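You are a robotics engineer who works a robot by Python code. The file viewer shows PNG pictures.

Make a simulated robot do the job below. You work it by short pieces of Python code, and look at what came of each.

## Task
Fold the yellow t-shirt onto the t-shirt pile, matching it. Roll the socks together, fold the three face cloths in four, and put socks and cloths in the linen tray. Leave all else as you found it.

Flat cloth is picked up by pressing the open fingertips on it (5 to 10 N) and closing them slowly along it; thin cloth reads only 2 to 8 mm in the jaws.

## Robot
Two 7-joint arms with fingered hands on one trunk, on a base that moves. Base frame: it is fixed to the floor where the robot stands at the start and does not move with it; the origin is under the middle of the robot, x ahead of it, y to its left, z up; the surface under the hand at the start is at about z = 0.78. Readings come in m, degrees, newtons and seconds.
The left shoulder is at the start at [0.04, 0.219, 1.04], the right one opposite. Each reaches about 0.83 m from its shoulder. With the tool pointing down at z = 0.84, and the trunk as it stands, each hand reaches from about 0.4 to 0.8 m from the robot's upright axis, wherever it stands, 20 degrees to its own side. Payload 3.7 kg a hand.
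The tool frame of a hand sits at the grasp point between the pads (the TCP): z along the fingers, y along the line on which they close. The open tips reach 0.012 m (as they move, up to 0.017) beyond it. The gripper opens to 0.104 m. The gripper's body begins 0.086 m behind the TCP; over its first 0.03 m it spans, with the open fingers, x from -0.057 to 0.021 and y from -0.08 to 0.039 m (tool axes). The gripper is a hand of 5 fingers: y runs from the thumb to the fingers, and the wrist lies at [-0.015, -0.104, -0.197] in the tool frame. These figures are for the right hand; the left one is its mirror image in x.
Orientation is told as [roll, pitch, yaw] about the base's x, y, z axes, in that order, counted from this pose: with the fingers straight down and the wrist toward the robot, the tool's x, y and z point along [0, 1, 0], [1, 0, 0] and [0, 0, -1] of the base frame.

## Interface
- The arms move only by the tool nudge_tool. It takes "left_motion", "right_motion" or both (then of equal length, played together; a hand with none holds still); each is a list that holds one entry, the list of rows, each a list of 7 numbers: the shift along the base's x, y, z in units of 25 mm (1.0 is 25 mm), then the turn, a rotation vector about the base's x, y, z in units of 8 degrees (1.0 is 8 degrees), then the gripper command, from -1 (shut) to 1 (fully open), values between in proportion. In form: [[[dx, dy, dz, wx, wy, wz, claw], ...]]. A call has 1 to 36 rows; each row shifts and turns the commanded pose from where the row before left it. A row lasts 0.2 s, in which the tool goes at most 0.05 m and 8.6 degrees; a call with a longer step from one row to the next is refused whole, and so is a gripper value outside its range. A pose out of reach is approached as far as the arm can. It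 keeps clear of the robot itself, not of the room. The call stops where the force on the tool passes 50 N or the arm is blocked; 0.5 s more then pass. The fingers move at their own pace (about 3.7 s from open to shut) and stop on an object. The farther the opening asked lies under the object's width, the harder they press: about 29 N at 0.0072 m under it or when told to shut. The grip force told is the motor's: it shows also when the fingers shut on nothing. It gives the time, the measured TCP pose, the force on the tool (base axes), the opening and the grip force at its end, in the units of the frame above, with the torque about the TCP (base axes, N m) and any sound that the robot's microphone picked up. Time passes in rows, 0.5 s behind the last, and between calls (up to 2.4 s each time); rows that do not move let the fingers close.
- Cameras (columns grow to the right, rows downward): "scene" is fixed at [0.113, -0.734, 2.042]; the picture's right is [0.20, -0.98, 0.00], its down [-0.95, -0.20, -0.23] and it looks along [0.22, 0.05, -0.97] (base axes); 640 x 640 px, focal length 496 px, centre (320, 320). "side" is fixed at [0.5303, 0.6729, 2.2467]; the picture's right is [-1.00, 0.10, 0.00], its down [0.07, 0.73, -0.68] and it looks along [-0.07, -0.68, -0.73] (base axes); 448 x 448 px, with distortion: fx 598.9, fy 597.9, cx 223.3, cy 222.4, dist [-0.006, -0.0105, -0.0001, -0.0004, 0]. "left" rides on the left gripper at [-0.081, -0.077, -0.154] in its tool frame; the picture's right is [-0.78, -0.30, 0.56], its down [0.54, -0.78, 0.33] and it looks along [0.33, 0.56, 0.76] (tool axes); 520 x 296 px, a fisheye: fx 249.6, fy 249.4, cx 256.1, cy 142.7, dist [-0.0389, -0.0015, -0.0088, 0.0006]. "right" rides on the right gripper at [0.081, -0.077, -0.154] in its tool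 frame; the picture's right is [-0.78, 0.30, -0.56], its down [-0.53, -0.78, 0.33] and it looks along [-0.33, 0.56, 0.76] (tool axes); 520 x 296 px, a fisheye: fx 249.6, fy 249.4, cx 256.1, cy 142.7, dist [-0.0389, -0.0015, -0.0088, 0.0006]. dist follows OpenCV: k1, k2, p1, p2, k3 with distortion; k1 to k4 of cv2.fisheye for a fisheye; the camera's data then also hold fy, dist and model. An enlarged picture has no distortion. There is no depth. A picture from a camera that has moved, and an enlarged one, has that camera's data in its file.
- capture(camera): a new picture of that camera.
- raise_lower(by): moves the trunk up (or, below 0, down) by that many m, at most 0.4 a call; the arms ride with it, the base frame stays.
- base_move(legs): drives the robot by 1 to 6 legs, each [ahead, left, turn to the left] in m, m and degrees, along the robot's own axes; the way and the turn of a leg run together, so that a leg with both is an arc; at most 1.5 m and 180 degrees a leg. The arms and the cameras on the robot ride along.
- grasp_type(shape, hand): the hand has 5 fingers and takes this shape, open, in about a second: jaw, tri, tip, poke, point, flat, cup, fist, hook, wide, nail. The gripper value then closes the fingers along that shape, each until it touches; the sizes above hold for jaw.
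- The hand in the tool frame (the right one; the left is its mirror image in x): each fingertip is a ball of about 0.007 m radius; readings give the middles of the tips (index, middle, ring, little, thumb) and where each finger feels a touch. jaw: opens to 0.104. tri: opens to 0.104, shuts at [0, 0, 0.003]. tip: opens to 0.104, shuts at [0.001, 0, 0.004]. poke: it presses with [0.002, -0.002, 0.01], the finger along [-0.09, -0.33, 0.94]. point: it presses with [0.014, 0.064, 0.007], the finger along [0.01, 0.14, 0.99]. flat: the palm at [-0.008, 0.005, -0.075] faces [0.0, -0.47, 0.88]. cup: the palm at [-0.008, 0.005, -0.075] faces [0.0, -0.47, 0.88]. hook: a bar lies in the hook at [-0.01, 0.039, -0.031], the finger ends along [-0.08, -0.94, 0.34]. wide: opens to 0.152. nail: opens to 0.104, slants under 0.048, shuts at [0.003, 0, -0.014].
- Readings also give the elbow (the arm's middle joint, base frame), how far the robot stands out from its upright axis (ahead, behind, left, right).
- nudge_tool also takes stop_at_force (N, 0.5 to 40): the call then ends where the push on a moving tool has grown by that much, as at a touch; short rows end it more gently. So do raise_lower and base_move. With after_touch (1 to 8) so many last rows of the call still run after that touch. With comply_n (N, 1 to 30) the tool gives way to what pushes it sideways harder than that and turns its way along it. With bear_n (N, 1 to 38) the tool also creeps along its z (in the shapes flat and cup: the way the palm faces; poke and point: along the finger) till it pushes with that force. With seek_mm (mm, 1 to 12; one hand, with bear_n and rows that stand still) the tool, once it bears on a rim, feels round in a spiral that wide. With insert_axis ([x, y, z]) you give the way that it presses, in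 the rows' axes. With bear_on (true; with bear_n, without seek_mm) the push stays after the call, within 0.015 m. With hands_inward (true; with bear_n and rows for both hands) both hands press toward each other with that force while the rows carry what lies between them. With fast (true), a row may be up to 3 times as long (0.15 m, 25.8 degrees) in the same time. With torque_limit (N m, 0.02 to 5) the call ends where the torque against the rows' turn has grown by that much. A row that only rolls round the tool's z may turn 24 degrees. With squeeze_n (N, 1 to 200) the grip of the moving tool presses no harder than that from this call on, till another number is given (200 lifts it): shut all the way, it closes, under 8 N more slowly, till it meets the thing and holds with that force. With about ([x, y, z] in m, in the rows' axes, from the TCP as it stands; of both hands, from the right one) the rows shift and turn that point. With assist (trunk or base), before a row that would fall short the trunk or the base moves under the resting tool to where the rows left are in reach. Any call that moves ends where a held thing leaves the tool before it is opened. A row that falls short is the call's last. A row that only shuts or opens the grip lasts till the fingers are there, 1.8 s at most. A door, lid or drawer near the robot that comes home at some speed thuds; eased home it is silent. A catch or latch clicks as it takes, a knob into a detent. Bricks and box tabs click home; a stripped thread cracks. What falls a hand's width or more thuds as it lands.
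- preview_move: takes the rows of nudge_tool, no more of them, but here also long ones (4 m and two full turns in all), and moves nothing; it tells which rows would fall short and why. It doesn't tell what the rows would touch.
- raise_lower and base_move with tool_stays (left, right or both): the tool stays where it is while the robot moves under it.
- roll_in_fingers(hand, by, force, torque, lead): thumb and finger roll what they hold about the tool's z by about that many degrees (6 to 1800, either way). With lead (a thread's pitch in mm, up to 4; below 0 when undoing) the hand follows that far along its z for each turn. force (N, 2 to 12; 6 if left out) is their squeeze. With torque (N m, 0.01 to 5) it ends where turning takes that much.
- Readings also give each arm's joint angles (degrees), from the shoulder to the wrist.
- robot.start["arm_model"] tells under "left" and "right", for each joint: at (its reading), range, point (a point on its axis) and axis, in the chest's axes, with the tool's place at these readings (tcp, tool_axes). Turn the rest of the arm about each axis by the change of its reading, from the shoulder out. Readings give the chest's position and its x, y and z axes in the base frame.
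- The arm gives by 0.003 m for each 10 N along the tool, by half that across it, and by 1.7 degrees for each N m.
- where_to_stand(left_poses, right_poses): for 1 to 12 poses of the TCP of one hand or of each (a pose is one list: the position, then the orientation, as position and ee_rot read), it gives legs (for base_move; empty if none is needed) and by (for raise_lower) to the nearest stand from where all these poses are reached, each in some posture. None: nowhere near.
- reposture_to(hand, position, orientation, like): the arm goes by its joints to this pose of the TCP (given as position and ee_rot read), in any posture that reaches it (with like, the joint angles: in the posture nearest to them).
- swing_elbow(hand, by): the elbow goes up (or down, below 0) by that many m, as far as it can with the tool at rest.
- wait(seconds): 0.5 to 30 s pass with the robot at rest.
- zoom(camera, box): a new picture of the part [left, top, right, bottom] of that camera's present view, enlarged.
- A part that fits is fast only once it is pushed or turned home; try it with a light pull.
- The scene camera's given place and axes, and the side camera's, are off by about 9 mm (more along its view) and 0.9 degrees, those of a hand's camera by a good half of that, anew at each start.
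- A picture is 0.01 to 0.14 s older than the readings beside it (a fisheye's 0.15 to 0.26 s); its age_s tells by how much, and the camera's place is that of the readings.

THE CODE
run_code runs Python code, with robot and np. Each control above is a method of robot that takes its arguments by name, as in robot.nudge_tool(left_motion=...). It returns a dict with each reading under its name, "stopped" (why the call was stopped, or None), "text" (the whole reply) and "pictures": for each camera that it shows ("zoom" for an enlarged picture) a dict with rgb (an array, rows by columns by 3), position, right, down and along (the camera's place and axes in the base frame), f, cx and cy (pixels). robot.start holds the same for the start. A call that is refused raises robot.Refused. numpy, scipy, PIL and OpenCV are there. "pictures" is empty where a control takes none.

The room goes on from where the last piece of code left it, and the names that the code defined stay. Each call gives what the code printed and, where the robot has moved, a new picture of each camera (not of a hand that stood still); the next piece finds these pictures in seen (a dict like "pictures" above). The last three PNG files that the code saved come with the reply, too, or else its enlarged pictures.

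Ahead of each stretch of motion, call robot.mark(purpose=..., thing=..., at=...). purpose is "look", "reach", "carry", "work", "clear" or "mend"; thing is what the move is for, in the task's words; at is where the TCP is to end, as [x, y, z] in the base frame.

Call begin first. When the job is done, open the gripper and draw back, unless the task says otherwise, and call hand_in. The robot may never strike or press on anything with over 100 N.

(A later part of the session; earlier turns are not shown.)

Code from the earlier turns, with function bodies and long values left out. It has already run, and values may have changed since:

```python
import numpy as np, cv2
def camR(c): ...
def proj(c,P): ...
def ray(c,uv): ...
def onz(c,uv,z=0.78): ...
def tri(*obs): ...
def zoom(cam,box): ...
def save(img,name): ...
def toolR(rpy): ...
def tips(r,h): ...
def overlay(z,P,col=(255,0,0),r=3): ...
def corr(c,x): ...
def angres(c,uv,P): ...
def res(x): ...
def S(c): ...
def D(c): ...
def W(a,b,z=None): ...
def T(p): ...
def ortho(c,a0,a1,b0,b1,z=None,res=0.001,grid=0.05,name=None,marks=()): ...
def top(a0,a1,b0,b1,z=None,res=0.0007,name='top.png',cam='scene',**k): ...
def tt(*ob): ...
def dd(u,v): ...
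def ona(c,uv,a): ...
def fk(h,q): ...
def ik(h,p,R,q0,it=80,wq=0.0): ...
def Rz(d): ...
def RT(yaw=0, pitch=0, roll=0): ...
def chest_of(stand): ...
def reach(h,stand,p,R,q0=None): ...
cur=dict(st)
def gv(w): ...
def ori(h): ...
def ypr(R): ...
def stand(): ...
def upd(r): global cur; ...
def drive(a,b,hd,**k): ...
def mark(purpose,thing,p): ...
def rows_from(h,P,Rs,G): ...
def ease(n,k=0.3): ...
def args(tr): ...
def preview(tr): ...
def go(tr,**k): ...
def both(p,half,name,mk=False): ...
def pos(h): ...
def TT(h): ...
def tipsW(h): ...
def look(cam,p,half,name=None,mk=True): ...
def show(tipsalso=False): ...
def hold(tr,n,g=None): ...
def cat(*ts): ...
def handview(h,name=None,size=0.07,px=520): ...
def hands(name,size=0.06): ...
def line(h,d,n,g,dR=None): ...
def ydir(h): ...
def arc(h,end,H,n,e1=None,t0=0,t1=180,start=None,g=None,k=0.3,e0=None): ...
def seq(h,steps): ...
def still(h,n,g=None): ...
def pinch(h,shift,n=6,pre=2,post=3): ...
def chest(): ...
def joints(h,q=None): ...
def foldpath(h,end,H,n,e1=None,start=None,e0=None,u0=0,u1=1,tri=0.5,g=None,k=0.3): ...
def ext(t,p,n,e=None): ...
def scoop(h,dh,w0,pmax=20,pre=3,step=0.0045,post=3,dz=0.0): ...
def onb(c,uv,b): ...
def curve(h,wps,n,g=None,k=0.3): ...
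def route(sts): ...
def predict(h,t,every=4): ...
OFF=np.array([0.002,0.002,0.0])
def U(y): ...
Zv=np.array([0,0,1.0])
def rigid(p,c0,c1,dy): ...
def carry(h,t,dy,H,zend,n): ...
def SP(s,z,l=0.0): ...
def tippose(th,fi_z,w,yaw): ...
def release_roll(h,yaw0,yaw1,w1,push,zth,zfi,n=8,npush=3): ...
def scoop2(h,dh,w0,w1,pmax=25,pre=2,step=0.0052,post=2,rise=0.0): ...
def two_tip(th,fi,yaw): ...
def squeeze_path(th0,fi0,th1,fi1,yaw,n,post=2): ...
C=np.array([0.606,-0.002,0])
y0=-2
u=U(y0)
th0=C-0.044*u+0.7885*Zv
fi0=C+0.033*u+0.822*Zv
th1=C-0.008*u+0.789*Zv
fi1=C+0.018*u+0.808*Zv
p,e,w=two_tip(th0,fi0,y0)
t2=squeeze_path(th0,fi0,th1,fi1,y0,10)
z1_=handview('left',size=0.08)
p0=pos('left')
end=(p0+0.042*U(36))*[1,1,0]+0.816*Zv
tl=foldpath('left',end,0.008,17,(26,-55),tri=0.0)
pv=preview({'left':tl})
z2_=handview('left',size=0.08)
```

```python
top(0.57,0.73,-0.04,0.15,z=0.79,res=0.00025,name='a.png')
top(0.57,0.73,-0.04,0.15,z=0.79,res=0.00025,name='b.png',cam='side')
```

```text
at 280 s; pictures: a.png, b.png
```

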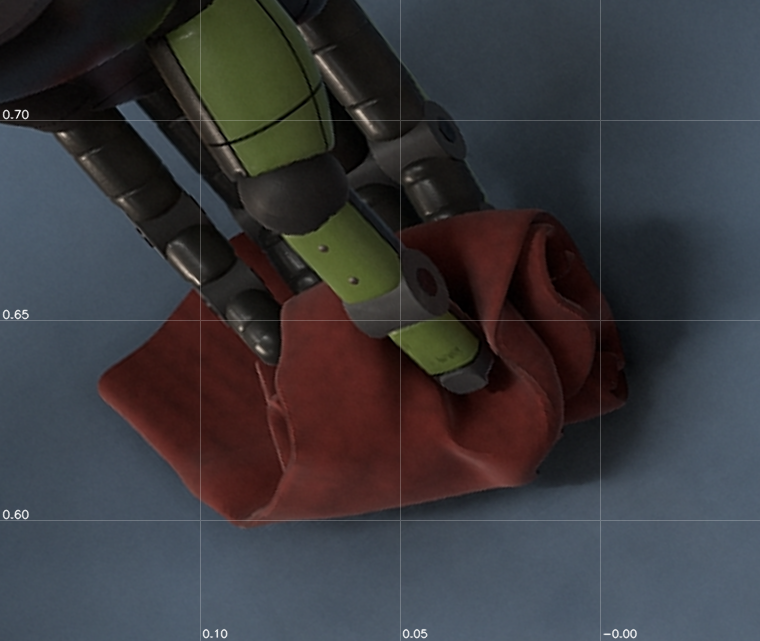

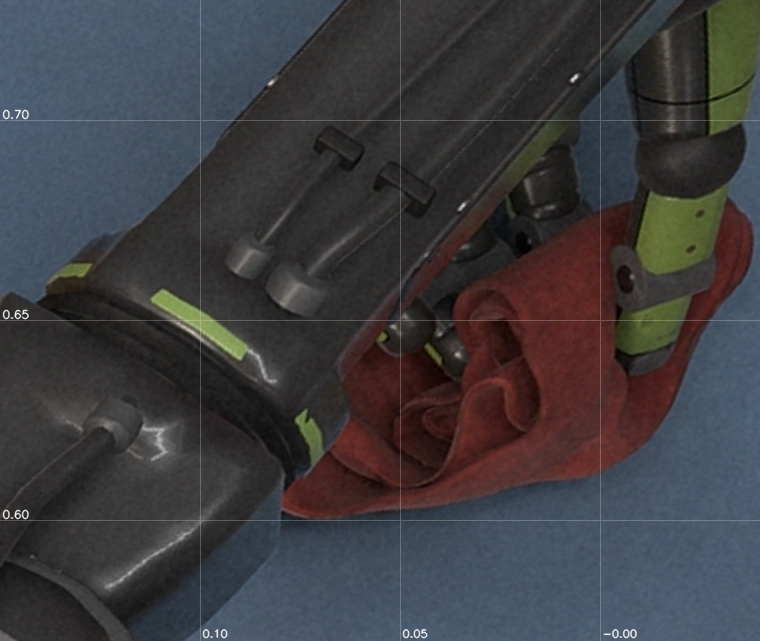

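```python
t=curve('left',[((0.646,0.036,0.818),(31,-55)),((0.650,0.048,0.815),(36,-55))],6)
pv=preview({'left':t}); predict('left',t,2)
print(robot.start['arm_model']['left'])
print({k:v for k,v in cur.items() if k not in('text','pictures')})
```

```text
every row is in reach
left fingertips at the last pose, as now bent (base frame): [[0.619, -0.219, 0.802], [0.614, -0.203, 0.803], [0.61, -0.186, 0.809], [0.619, -0.17, 0.815], [0.602, -0.217, 0.826]]
left elbow [[0.491, 0.261, 0.968, 0.0], [0.488, 0.274, 0.965, 0.0], [0.485, 0.283, 0.962, 0.0]] q [  74.   18.  -63.   62.   84. -106.   78.]
{'at': [76.98, 2.58, -55.53, 76.54, 33.93, -98.75, 52.88], 'range': [[-66.0, 170.0], [-23.0, 147.0], [-147.0, 147.0], [2.0, 144.0], [-164.0, 164.0], [-115.0, 115.0], [-172.0, 172.0]], 'point': [[0.0388, 0.1528, 0.0003], [0.0388, 0.2214, 0.0002], [0.1315, 0.2256, -0.0212], [0.3509, 0.219, -0.06], [0.4052, 0.1497, -0.0221], [0.4818, -0.0075, 0.0731], [0.5147, -0.0075, 0.029]], 'axis': [[0.0, -1.0, 0.0021], [0.2241, 0.0021, 0.9746], [-0.9736, -0.0445, 0.224], [-0.16, -0.5671, -0.808], [-0.385, 0.7895, -0.4779], [-0.6401, -0.6015, -0.4779], [-0.5985, 0.0004, 0.8011]], 'slides': [False, False, False, False, False, False, False], 'tcp': [0.5854, -0.0225, -0.1246], 'tool_axes': [[0.0023, 1.0, 0.0012], [1.0, -0.0023, -0.0041], [-0.0041, 0.0012, -1.0]]}
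{'stopped': None, 'time': 280.1, 'left_position': [0.5958, -0.2367, 0.8156], 'left_ee_rot': [-0.8, 54.8, 2.1], 'left_force': [-1.1, -0.4, -1.5], 'left_wrist_torque': [0.04, -0.06, 0.02], 'left_width': 0.0108, 'left_grip_force': 0.5, 'left_shape': 'jaw', 'left_fingertips': [[-0.0062, 0.0141, 0.0039], [0.011, 0.012, 0.0046], [0.0274, 0.0078, 0.0013], [0.0414, 0.0091, -0.0118], [0.0, -0.015, 0.0027]], 'left_joint angles': [75.9, 12.8, -64.3, 57.9, 83.2, -106.9, 70.4], 'left_elbow': [0.549, 0.0379, 0.9692], 'right_position': [0.4852, -0.5378, 0.8997], 'right_ee_rot': [0.0, 0.2, 1.7], 'right_force': [-0.8, 0.3, -0.4], 'right_wrist_torque': [-0.04, -0.13, -0.09], 'right_width': 0.0365, 'right_grip_force': 0.1, 'right_shape': 'jaw', 'right_fingertips': [[0.0061, 0.0254, 0.0046], [-0.0116, 0.0245, 0.0042], [-0.0274, 0.0254, 0.0002], [-0.0428, 0.0273, -0.0121], [0.0003, -0.0264, 0.0033]], 'right_joint angles': [96.8, 65.1, -87.2, 102.5, 86.5, -62.1, 13.6], 'right_elbow': [0.0941, -0.6029, 1.0559], 'trunk travel left (down, up)': [-0.275, 0.197], 'robot x, y, heading': [0.1218, -0.0699, -24.0], 'stands out': [0.64, 0.41, 0.35, 0.57], 'chest position': [0.1244, -0.0727, 1.0367], 'chest axes': [[0.9137, -0.4065, -0.0023], [0.4065, 0.9137, 0.0014], [0.0015, -0.0022, 1.0]], 'arm_model': {'left': {'at': [76.98, 2.58, -55.53, 76.54, 33.93, -98.75, 52.88], 'range': [[-66.0, 170.0], [-23.0, 147.0], [-147.0, 147.0], [2.0, 144.0], [-164.0, 164.0], [-115.0, 115.0], [-172.0, 172.0]], 'point': [[0.0388, 0.1528, 0.0003], [0.0388, 0.2214, 0.0002], [0.1315, 0.2256, -0.0212], [0.3509, 0.219, -0.06], [0.4052, 0.1497, -0.0221], [0.4818, -0.0075, 0.0731], [0.5147, -0.0075, 0.029]], 'axis': [[0.0, -1.0, 0.0021], [0.2241, 0.0021, 0.9746], [-0.9736, -0.0445, 0.224], [-0.16, -0.5671, -0.808], [-0.385, 0.7895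, -0.4779], [-0.6401, -0.6015, -0.4779], [-0.5985, 0.0004, 0.8011]], 'slides': [False, False, False, False, False, False, False], 'tcp': [0.5854, -0.0225, -0.1246], 'tool_axes': [[0.0023, 1.0, 0.0012], [1.0, -0.0023, -0.0041], [-0.0041, 0.0012, -1.0]]}, 'right': {'at': [33.27, 107.4, -20.81, 121.44, 92.74, -60.1, 27.86], 'range': [[-66.0, 170.0], [-23.0, 147.0], [-147.0, 147.0], [2.0, 144.0], [-164.0, 164.0], [-115.0, 115.0], [-172.0, 172.0]], 'point': [[0.0388, -0.1484, 0.001], [0.0388, -0.2169, 0.0011], [0.0232, -0.3077, 0.0251], [0.006, -0.5216, 0.0856], [0.0987, -0.5008, 0.0984], [0.2801, -0.4197, 0.1115], [0.3134, -0.4199, 0.0677]], 'axis': [[0.0, -1.0, 0.0021], [-0.8355, -0.0012, -0.5495], [-0.1643, -0.9537, 0.2519], [-0.1934, 0.2815, 0.9399], [0.911, 0.4073, 0.0654], [0.3732, -0.8813, 0.2899], [0.6064, -0.0047, -0.7951]], 'slides': [False, False, False, False, False, False, False], 'tcp': [0.3856, -0.4059, -0.0853], 'tool_axes': [[-0.0018, 1.0, -0.0073], [1.0, 0.0018, 0.0058], [0.0058, -0.0073, -1.0]]}}, "left joints allow a turn about the tool's z of": [110.0, -30.0], "right joints allow a turn about the tool's z of": [180.0, -150.0], 'left_mean force': [0.74, 0.6, 1.02], 'right_mean force': [-0.61, 0.2, -0.38], 'the right forearm leant on something, up to 5 N': '', 'left_touch': [None, None, None, None, [-0.0042, -0.0101, 0.0098]]}
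at 280 s; pictures: scene, side
```

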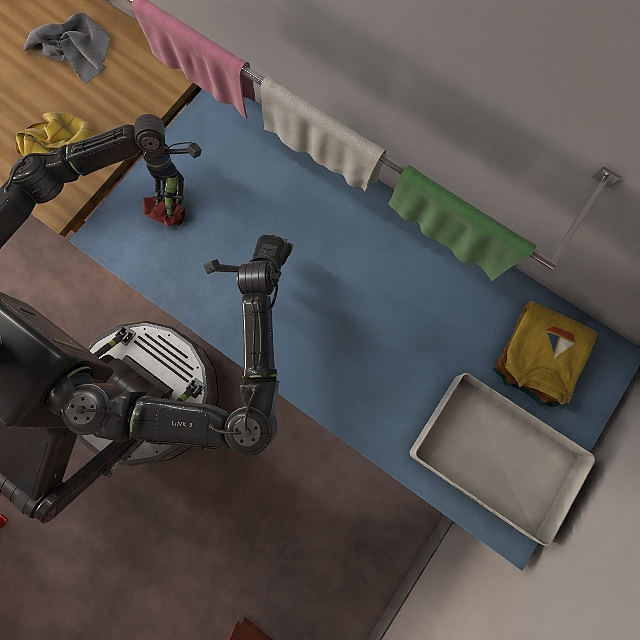

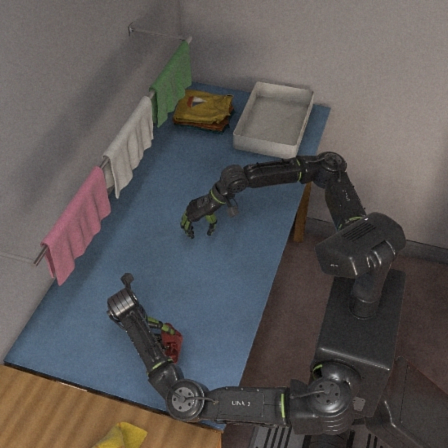

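```python
mark('work','socks',(0.650,0.048,0.815))
t=curve('left',[((0.646,0.036,0.818),(31,-55)),((0.650,0.048,0.815),(36,-55))],6)
r=go({'left':t}); show(True)
c=both((0.65,0.06,0.80),0.11,'a.png',True)
top(0.57,0.73,-0.02,0.17,z=0.79,res=0.00025,name='b.png')
```

```text
left p [0.65   0.0493 0.8152] ypr [ 36.4 -55.1   0.6] F [-0.9 -0.8 -1.3] w 0.0108 gf 0.9 el [0.48 0.28 0.96] q [  74   18  -62   62   84 -107   78]
   tips [[-0.0062, 0.0141, 0.0039], [0.011, 0.012, 0.0046], [0.0274, 0.0078, 0.0013], [0.0414, 0.0091, -0.0118], [0.0, -0.015, 0.0027]]
right p [ 0.6608 -0.2988  0.8998] ypr [25.1 -0.2  0. ] F [-0.7 -0.4 -0.4] w 0.0365 gf 0.1 el [ 0.33 -0.52  1.06] q [ 97  65 -87 102  86 -62  14]
   tips [[0.0061, 0.0254, 0.0046], [-0.0116, 0.0245, 0.0042], [-0.0274, 0.0254, 0.0002], [-0.0428, 0.0273, -0.0121], [0.0003, -0.0264, 0.0033]]
stand [ 0.1395 -0.0158 -0.6     1.0367] t 281.7
at 282 s; pictures: scene, left, side, a.png, b.png
```

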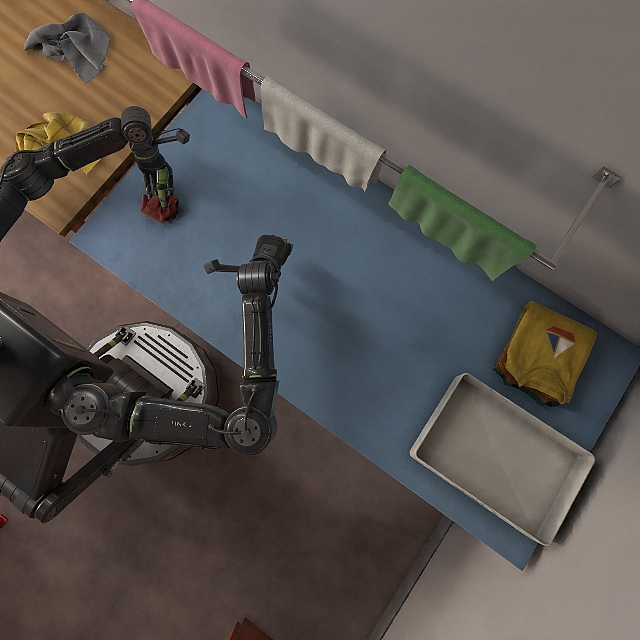

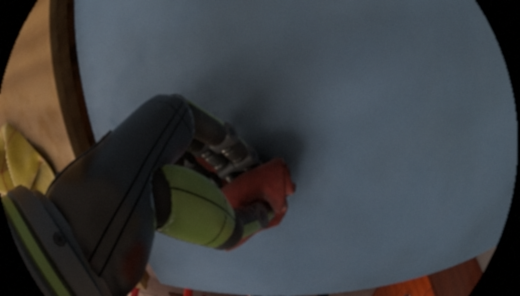

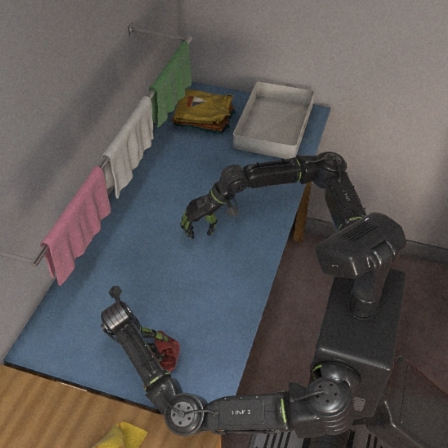

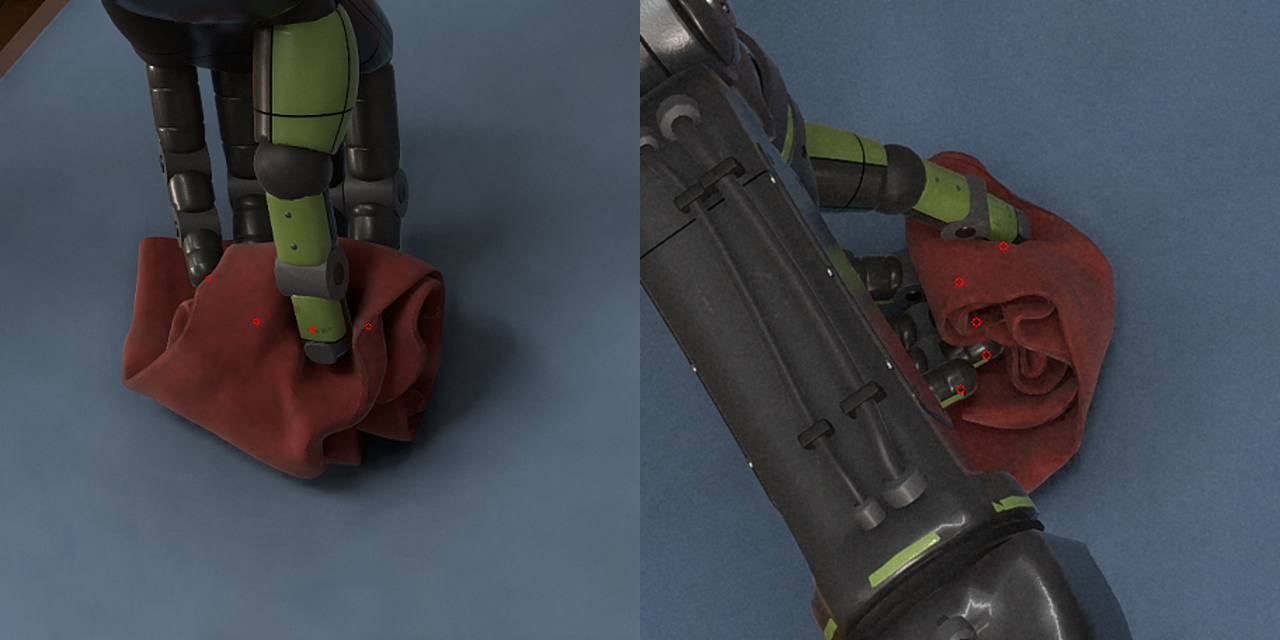

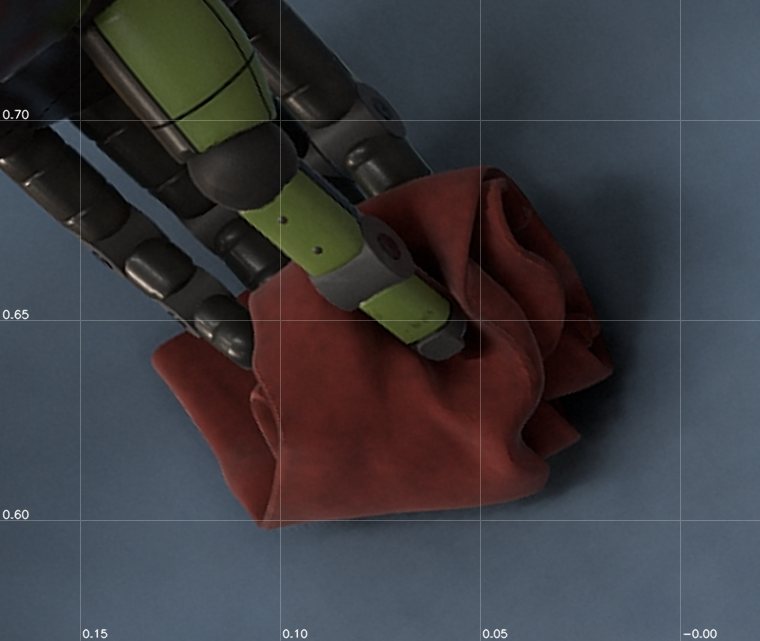

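```python
print(TT('left'))
t=release_roll('left',36,30,0.055,0.012,0.821,0.804,n=8,npush=2)
for p,R in zip(t[0],t[1]): print(p.round(3),ypr(R).round(0))
e=ypr(t[1][-1])
p1=t[0][-1]+[0.006,0.003,0.045]
t=ext(t,p1,4,(26,e[1]+3))
p2=np.array([0.64,0.07,0.93])
t=ext(t,p2,4,(14,0))
pv=preview({'left':t})
if 'every row is in reach' in pv['text']:
    mark('clear','socks',p2)
    r=go({'left':t},squeeze_n=200); show(False)
    c=both((0.65,0.07,0.80),0.11,'a.png',False)
    top(0.57,0.73,-0.02,0.17,z=0.79,res=0.00025,name='b.png')
    handview('left','c.png')
```

```text
[[0.6575 0.0472 0.8014]
 [0.646  0.0601 0.8028]
 [0.6366 0.0736 0.8082]
 [0.6378 0.0916 0.8147]
 [0.6413 0.043  0.826 ]]
[0.652 0.051 0.816] [ 35. -49.  -0.]
[0.656 0.053 0.816] [ 35. -42.  -0.]
[0.66  0.056 0.816] [ 34. -34.   0.]
[0.664 0.058 0.816] [ 34. -27.   0.]
[0.668 0.06  0.816] [ 33. -22.   0.]
[0.671 0.062 0.816] [ 32. -19.  -0.]
[0.675 0.064 0.816] [ 32. -16.   0.]
[0.679 0.066 0.815] [ 31. -14.   0.]
[0.68  0.066 0.815] [ 31. -14.   0.]
[0.681 0.067 0.815] [ 30. -14.   0.]
every row is in reach
left fingertips at the last pose, as now bent (base frame): [[0.625, -0.199, 0.926], [0.626, -0.182, 0.926], [0.624, -0.165, 0.929], [0.628, -0.151, 0.942], [0.597, -0.189, 0.927]]
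left p [0.6398 0.0693 0.9305] ypr [13.7  0.2  0.1] F [0.3 0.1 0. ] w 0.055 gf 0.1 el [0.47 0.34 1.06] q [  94   29  -77  109   60 -104   86]
right p [ 0.6607 -0.2989  0.9004] ypr [25.1 -0.1 -0. ] F [-0.7  0.  -0.2] w 0.0365 gf 0.0 el [ 0.33 -0.52  1.06] q [ 97  65 -87 102  87 -62  13]
stand [ 0.1395 -0.0158 -0.6     1.0367] t 285.8
at 286 s; pictures: scene, left, side, a.png, b.png, c.png
```

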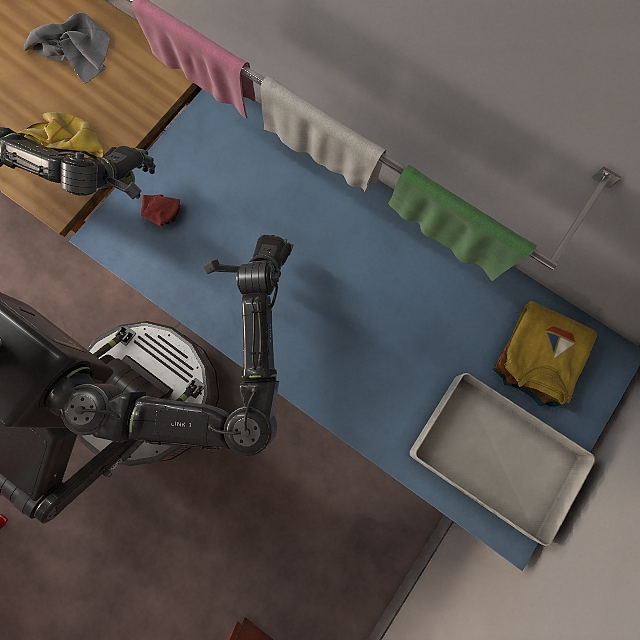

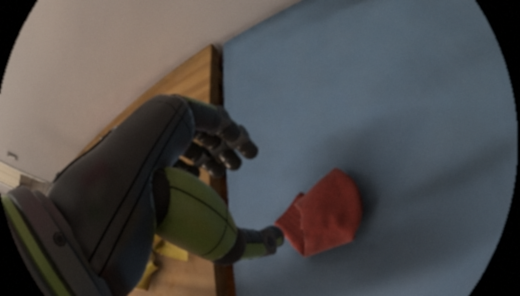

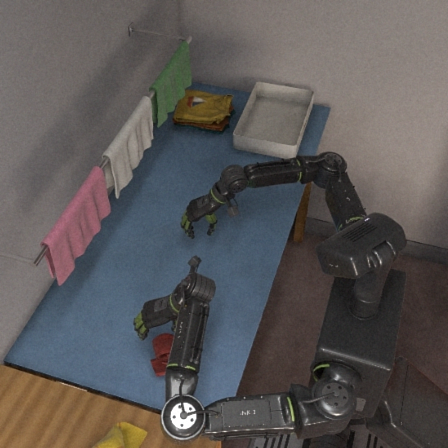

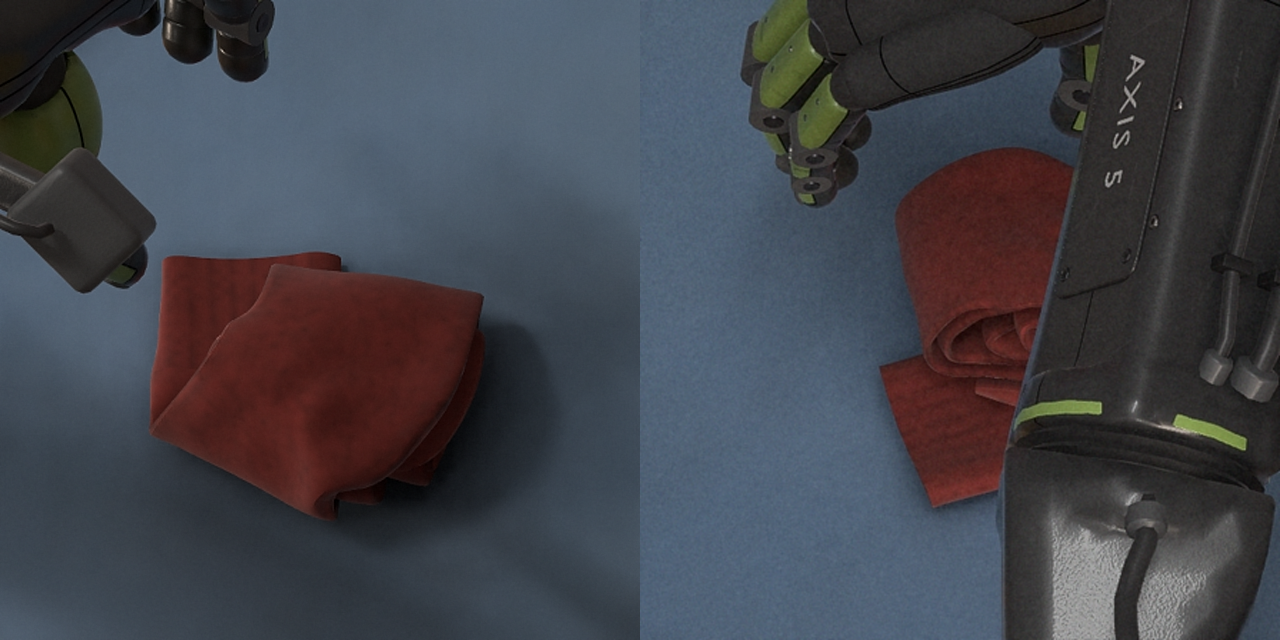

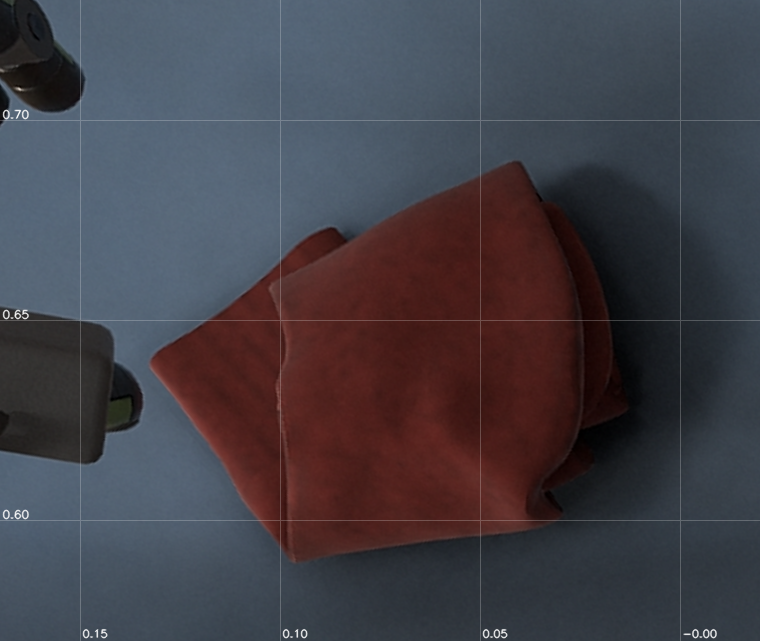

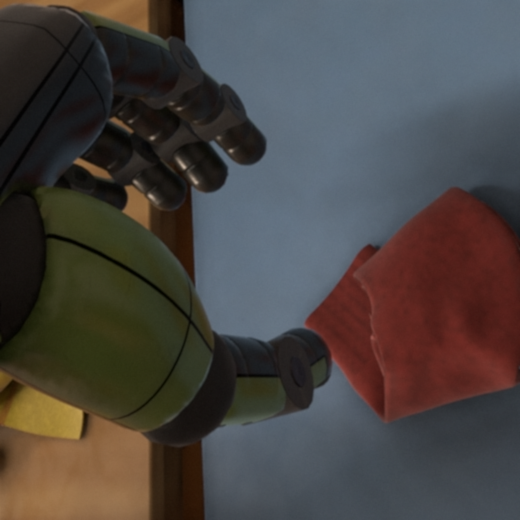

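```python
cp=both((0.86,0.0,1.18),0.17,'a.png')
cw=both((0.86,-0.307,1.18),0.17,'b.png')
cg=both((0.86,-0.615,1.18),0.17,'c.png')
```

```text
at 286 s; pictures: a.png, b.png, c.png
```

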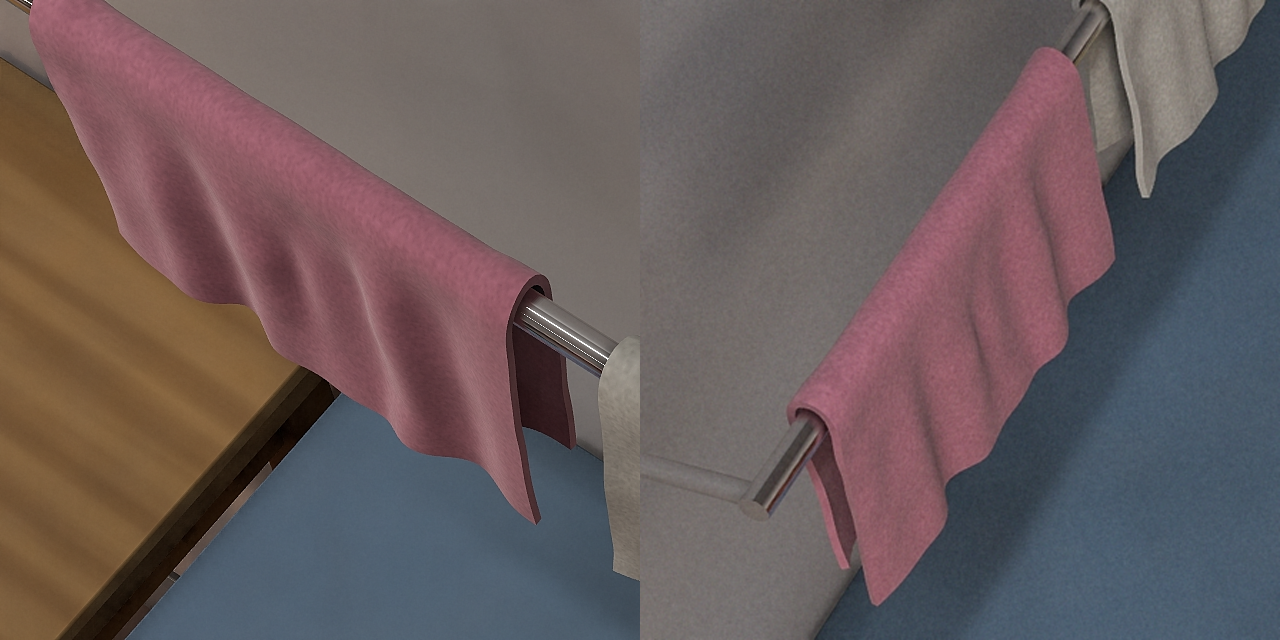

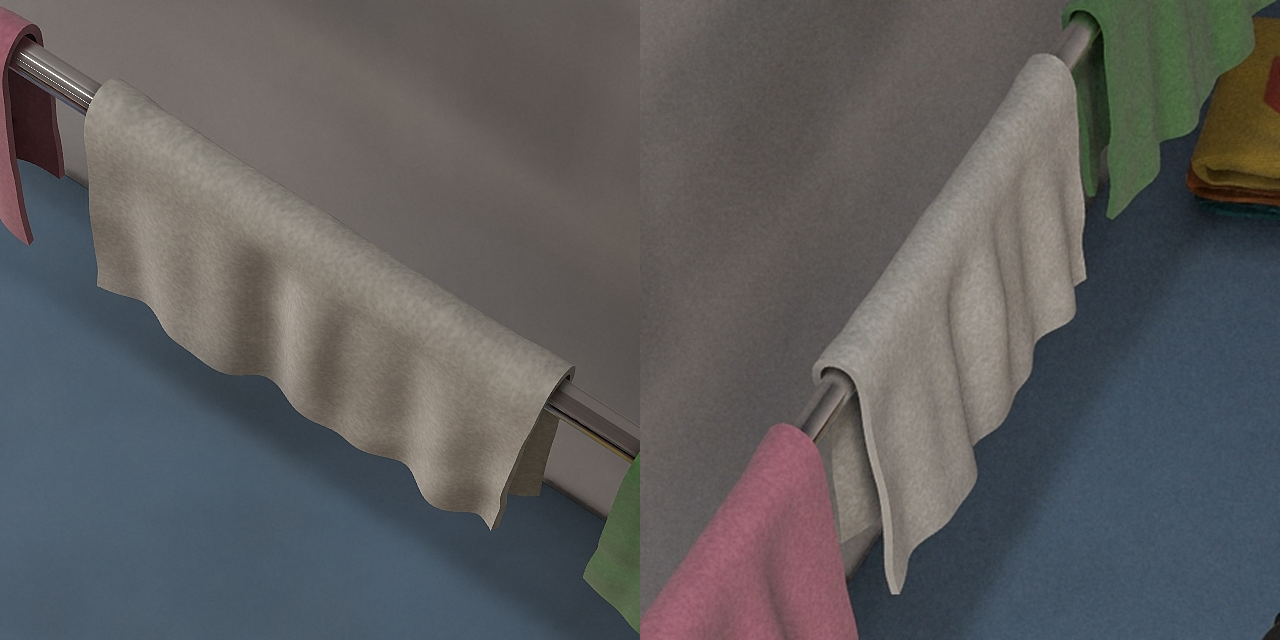

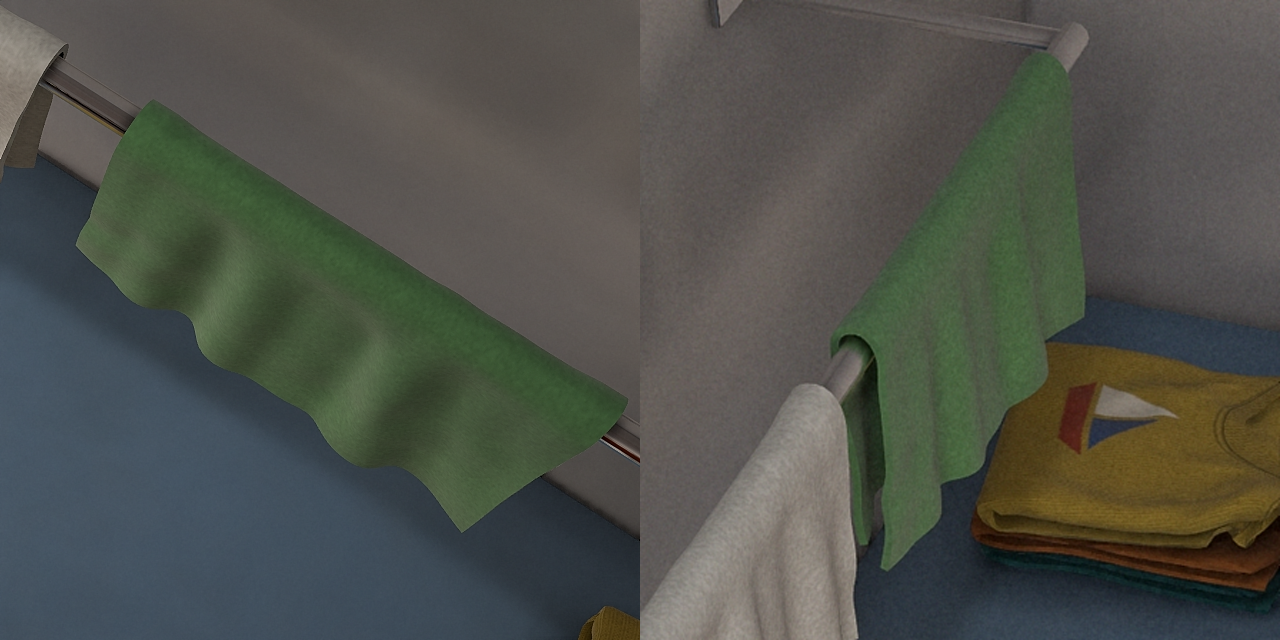

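```python
def sd(u,v): return ((u-640)*.7,v*.7)
print('pink R'); 
for uv in [(537,523),(572,448),(537,277)]: print([onb(cp[0],uv,b).round(3) for b in (-0.125,-0.13)])
print('pink L')
for uv in [(876,605),(846,568),(803,408)]: print([onb(cp[1],sd(*uv),b).round(3) for b in (0.13,0.137)])
print('tri',tt((cp[0],(537,523)),(cp[1],sd(1114,260))),tt((cp[0],(120,233)),(cp[1],sd(876,605))),tt((cp[0],(541,276)),(cp[1],sd(1047,47))))
print('white R')
for uv in [(492,529),(539,495),(572,368)]: print([onb(cw[0],uv,b).round(3) for b in (-0.427,-0.437)])
print('white L')
for uv in [(895,594),(843,542),(828,363)]: print([onb(cw[1],sd(*uv),b).round(3) for b in (-0.172,-0.177)])
print('tri',tt((cw[0],(98,287)),(cw[1],sd(895,594))),tt((cw[0],(492,529)),(cw[1],sd(1085,279))),tt((cw[0],(572,368)),(cw[1],sd(1046,54))),tt((cw[0],(108,80)),(cw[1],sd(828,361))))
print('green L')
for uv in [(886,570),(863,544),(848,330)]: print([onb(cg[1],sd(*uv),b).round(3) for b in (-0.481,-0.485)])
print('tri',tt((cg[0],(77,244)),(cg[1],sd(886,570))),tt((cg[0],(463,531)),(cg[1],sd(1084,316))),tt((cg[0],(627,402)),(cg[1],sd(1046,52))),tt((cg[0],(150,101)),(cg[1],sd(848,329))))
print(OFF)
```

```text
pink R
[array([ 0.843, -0.125,  1.11 ]), array([ 0.839, -0.13 ,  1.119])]
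[array([ 0.875, -0.125,  1.13 ]), array([ 0.871, -0.13 ,  1.139])]
[array([ 0.873, -0.125,  1.244]), array([ 0.869, -0.13 ,  1.252])]
pink L
[array([0.857, 0.13 , 1.104]), array([0.851, 0.137, 1.115])]
[array([0.868, 0.13 , 1.13 ]), array([0.861, 0.137, 1.141])]
[array([0.861, 0.13 , 1.256]), array([0.854, 0.137, 1.266])]
tri (array([ 0.8436, -0.1247,  1.1089]), [0.0001, 0.0001]) (array([0.8495, 0.1374, 1.1156]), [0.0007, 0.0007]) (array([ 0.8656, -0.1343,  1.2564]), [0.0014, 0.0014])
white R
[array([ 0.847, -0.427,  1.117]), array([ 0.824, -0.437,  1.165])]
[array([ 0.901, -0.427,  1.073]), array([ 0.875, -0.437,  1.122])]
[array([ 0.903, -0.427,  1.196]), array([ 0.877, -0.437,  1.239])]
white L
[array([ 0.846, -0.172,  1.113]), array([ 0.849, -0.177,  1.108])]
[array([ 0.87 , -0.172,  1.143]), array([ 0.873, -0.177,  1.137])]
[array([ 0.859, -0.172,  1.264]), array([ 0.862, -0.177,  1.259])]
tri (array([ 0.8442, -0.1721,  1.1127]), [0.0016, 0.0016]) (array([ 0.8466, -0.4273,  1.1191]), [0.0003, 0.0003]) (array([ 0.8637, -0.4417,  1.2578]), [0.0019, 0.0019]) (array([ 0.8638, -0.1804,  1.2567]), [0.0001, 0.0001])
green L
[array([ 0.853, -0.481,  1.12 ]), array([ 0.855, -0.485,  1.117])]
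[array([ 0.864, -0.481,  1.134]), array([ 0.866, -0.485,  1.13 ])]
[array([ 0.86 , -0.481,  1.262]), array([ 0.862, -0.485,  1.259])]
tri (array([ 0.8527, -0.4812,  1.1197]), [0.0005, 0.0005]) (array([ 0.8411, -0.7384,  1.1068]), [0.0002, 0.0002]) (array([ 0.8614, -0.7484,  1.2609]), [0.0023, 0.0023]) (array([ 0.865 , -0.4898,  1.2562]), [0.001, 0.001])
[0.002 0.002 0.   ]
at 286 s; pictures: none, as the robot has not moved
```

```python
z1,i1=look('scene',(0.86,-0.13,1.185),0.07,mk=False)
z2,i2=look('side',(0.86,0.13,1.185),0.08,mk=False)
z3,i3=look('scene',(0.86,-0.435,1.185),0.07,mk=False)
z4,i4=look('side',(0.86,-0.485,1.185),0.08,mk=False)
def dr(c,im,b):
    im=im.copy(); s=640/c['rgb'].shape[0]
    for a in (0.845,0.875):
        for z in np.arange(1.10,1.25,0.02):
            u=proj(c,W(a,b,z))[0]*s; cv2.circle(im,(int(u[0]),int(u[1])),2,(0,255,255),-1)
    for th in np.arange(0,360,30):
        u=proj(c,W(0.86+0.015*np.cos(np.radians(th)),b,1.243+0.015*np.sin(np.radians(th))))[0]*s; cv2.circle(im,(int(u[0]),int(u[1])),2,(255,255,0),-1)
    return im
save(np.hstack([dr(z1,i1,-0.13),dr(z2,i2,0.13)]),'a.png'); save(np.hstack([dr(z3,i3,-0.437),dr(z4,i4,-0.487)]),'b.png')
```

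```text
at 286 s; pictures: a.png, b.png
```

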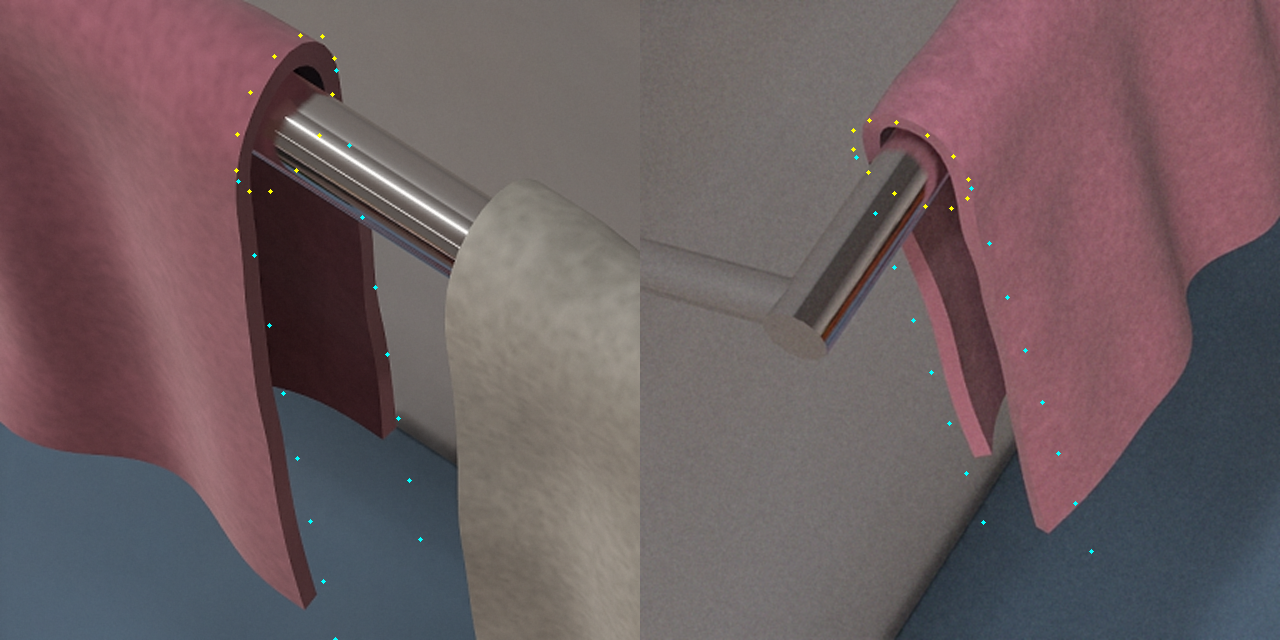

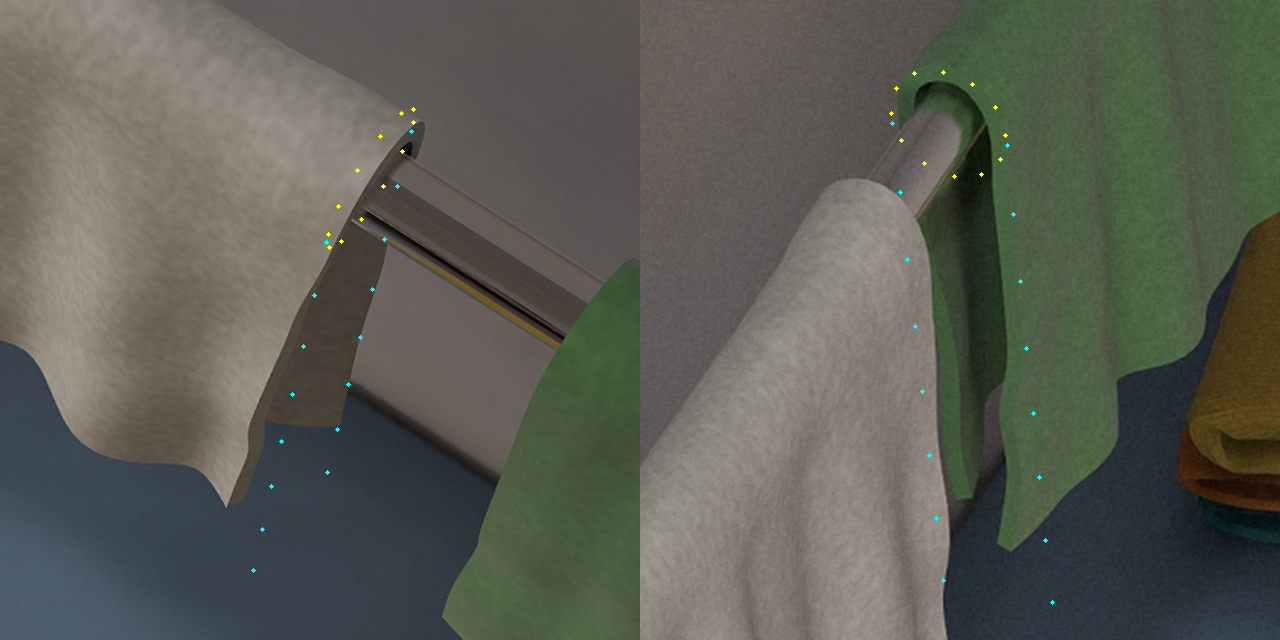

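```python
def chk(st,poses):
    for h,p,e in poses:
        q,er,el=reach(h,st,p,RT(*e),cur[h+'_joint angles']); print('  ',h,p,e,'err %.4f'%er,'q',np.round(q),'el',el.round(2))
for z in (1.12,1.22):
    print('chest',z)
    chk((0.14,-0.016,0,z),[('left',(0.86,0.1,1.243),(-4,40)),('right',(0.86,-0.1,1.243),(4,40)),('left',(0.79,0.1,1.37),(-4,40)),('right',(0.79,-0.1,1.37),(4,40))])
    chk((0.16,-0.64,0,z),[('left',(0.70,-0.5,0.92),(-4,40)),('left',(0.58,-0.5,0.80),(-4,40)),('right',(0.58,-0.7,0.80),(4,40)),('left',(0.59,-0.6,0.795),(-90,0)),('right',(0.69,-0.6,0.795),(90,0)),('left',(0.69,-0.6,0.795),(-90,0)),('right',(0.59,-0.6,0.795),(90,0)),
      ('left',(0.55,-1.1,0.93),(-90,30)),('right',(0.65,-1.1,0.93),(90,-30)),('left',(0.55,-0.98,0.81),(-90,30)),('right',(0.65,-0.98,0.81),(90,-30))])
top(0.42,0.80,-1.23,-0.78,z=0.853,res=0.0006,name='a.png')
top(0.42,0.80,-1.23,-0.78,z=0.787,res=0.0006,name='b.png')
```

```text
chest 1.12
   left (0.86, 0.1, 1.243) (-4, 40) err 0.0000 q [104.  24. -73.  69.  41. -58.  49.] el [0.47 0.31 1.2 ]
   right (0.86, -0.1, 1.243) (4, 40) err 0.0001 q [110.  21. -84.  68.  45. -56.  56.] el [ 0.46 -0.33  1.23]
   left (0.79, 0.1, 1.37) (-4, 40) err 0.0000 q [117.  21. -67.  67.  50. -71.  40.] el [0.44 0.3  1.27]
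   right (0.79, -0.1, 1.37) (4, 40) err 0.0000 q [124.  20. -80.  65.  57. -66.  47.] el [ 0.43 -0.32  1.29]
   left (0.7, -0.5, 0.92) (-4, 40) err 0.0000 q [ 74.  49. -96. 124.  -8. -72.  95.] el [ 0.41 -0.19  1.06]
   left (0.58, -0.5, 0.8) (-4, 40) err 0.0000 q [  60.   47. -117.  129.  -36.  -88.  110.] el [ 0.39 -0.2   1.  ]
   right (0.58, -0.7, 0.8) (4, 40) err 0.0001 q [  46.   34. -101.  124.  -37.  -91.   96.] el [ 0.39 -1.02  0.93]
   left (0.59, -0.6, 0.795) (-90, 0) err 0.0000 q [ 72.  36. -90.  97.  96. -50. -37.] el [ 0.45 -0.25  1.04]
   right (0.69, -0.6, 0.795) (90, 0) err 0.0000 q [ 75.  13. -89.  62. 107. -55. -52.] el [ 0.5  -0.91  1.04]
   left (0.69, -0.6, 0.795) (-90, 0) err 0.0000 q [ 72.  24. -82.  68. 104. -60. -56.] el [ 0.48 -0.31  1.03]
   right (0.59, -0.6, 0.795) (90, 0) err 0.0000 q [ 76.  24. -95.  92.  94. -46. -28.] el [ 0.49 -0.97  1.05]
   left (0.55, -1.1, 0.93) (-90, 30) err 0.1010 q [ 80. -21. -94.  54.  95. -15. -15.] el [ 0.48 -0.55  1.07]
   right (0.65, -1.1, 0.93) (90, -30) err 0.0000 q [ 95.  60. -91.  70.  98. -92. -80.] el [ 0.37 -1.12  1.14]
   left (0.55, -0.98, 0.81) (-90, 30) err 0.0002 q [  83.  -21. -125.   57.   41.   14.   56.] el [ 0.49 -0.55  1.07]
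   right (0.65, -0.98, 0.81) (90, -30) err 0.0002 q [ 84.  52. -97.  82.  94. -74. -62.] el [ 0.41 -1.1   1.1 ]
chest 1.22
   left (0.86, 0.1, 1.243) (-4, 40) err 0.0000 q [ 95.  29. -78.  80.  30. -55.  61.] el [0.47 0.34 1.25]
   right (0.86, -0.1, 1.243) (4, 40) err 0.0000 q [100.  25. -85.  78.  31. -55.  67.] el [ 0.47 -0.35  1.27]
   left (0.79, 0.1, 1.37) (-4, 40) err 0.0001 q [107.  30. -71.  86.  43. -70.  53.] el [0.45 0.35 1.31]
   right (0.79, -0.1, 1.37) (4, 40) err 0.0001 q [115.  28. -82.  84.  46. -66.  61.] el [ 0.44 -0.36  1.35]
   left (0.7, -0.5, 0.92) (-4, 40) err 0.0000 q [  64.   45. -102.  113.  -24.  -69.  106.] el [ 0.41 -0.21  1.11]
   left (0.58, -0.5, 0.8) (-4, 40) err 0.0000 q [  50.   40. -119.  110.  -44.  -85.  121.] el [ 0.39 -0.23  1.05]
   right (0.58, -0.7, 0.8) (4, 40) err 0.0000 q [ 34.  31. -97. 106. -48. -80. 105.] el [ 0.35 -1.    0.99]
   left (0.59, -0.6, 0.795) (-90, 0) err 0.0000 q [  68.   31. -101.   86.  100.  -38.  -47.] el [ 0.46 -0.27  1.11]
   right (0.69, -0.6, 0.795) (90, 0) err 0.0002 q [ 65.   7. -89.  47. 108. -51. -65.] el [ 0.49 -0.88  1.09]
   left (0.69, -0.6, 0.795) (-90, 0) err 0.0001 q [ 64.  18. -87.  55. 109. -53. -69.] el [ 0.48 -0.34  1.09]
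   right (0.59, -0.6, 0.795) (90, 0) err 0.0000 q [  67.   20. -100.   81.   94.  -37.  -38.] el [ 0.48 -0.95  1.1 ]
   left (0.55, -1.1, 0.93) (-90, 30) err 0.1039 q [ 59. -21. -86.  49.  88. -19. -33.] el [ 0.45 -0.55  1.07]
   right (0.65, -1.1, 0.93) (90, -30) err 0.0000 q [ 84.  59. -95.  69.  98. -79. -82.] el [ 0.38 -1.12  1.2 ]
   left (0.55, -0.98, 0.81) (-90, 30) err 0.0051 q [ 51. -21. -90.  36. -46.  25.  92.] el [ 0.42 -0.55  1.04]
   right (0.65, -0.98, 0.81) (90, -30) err 0.0000 q [  74.   47. -101.   73.   93.  -63.  -66.] el [ 0.42 -1.08  1.16]
at 286 s; pictures: a.png, b.png
```

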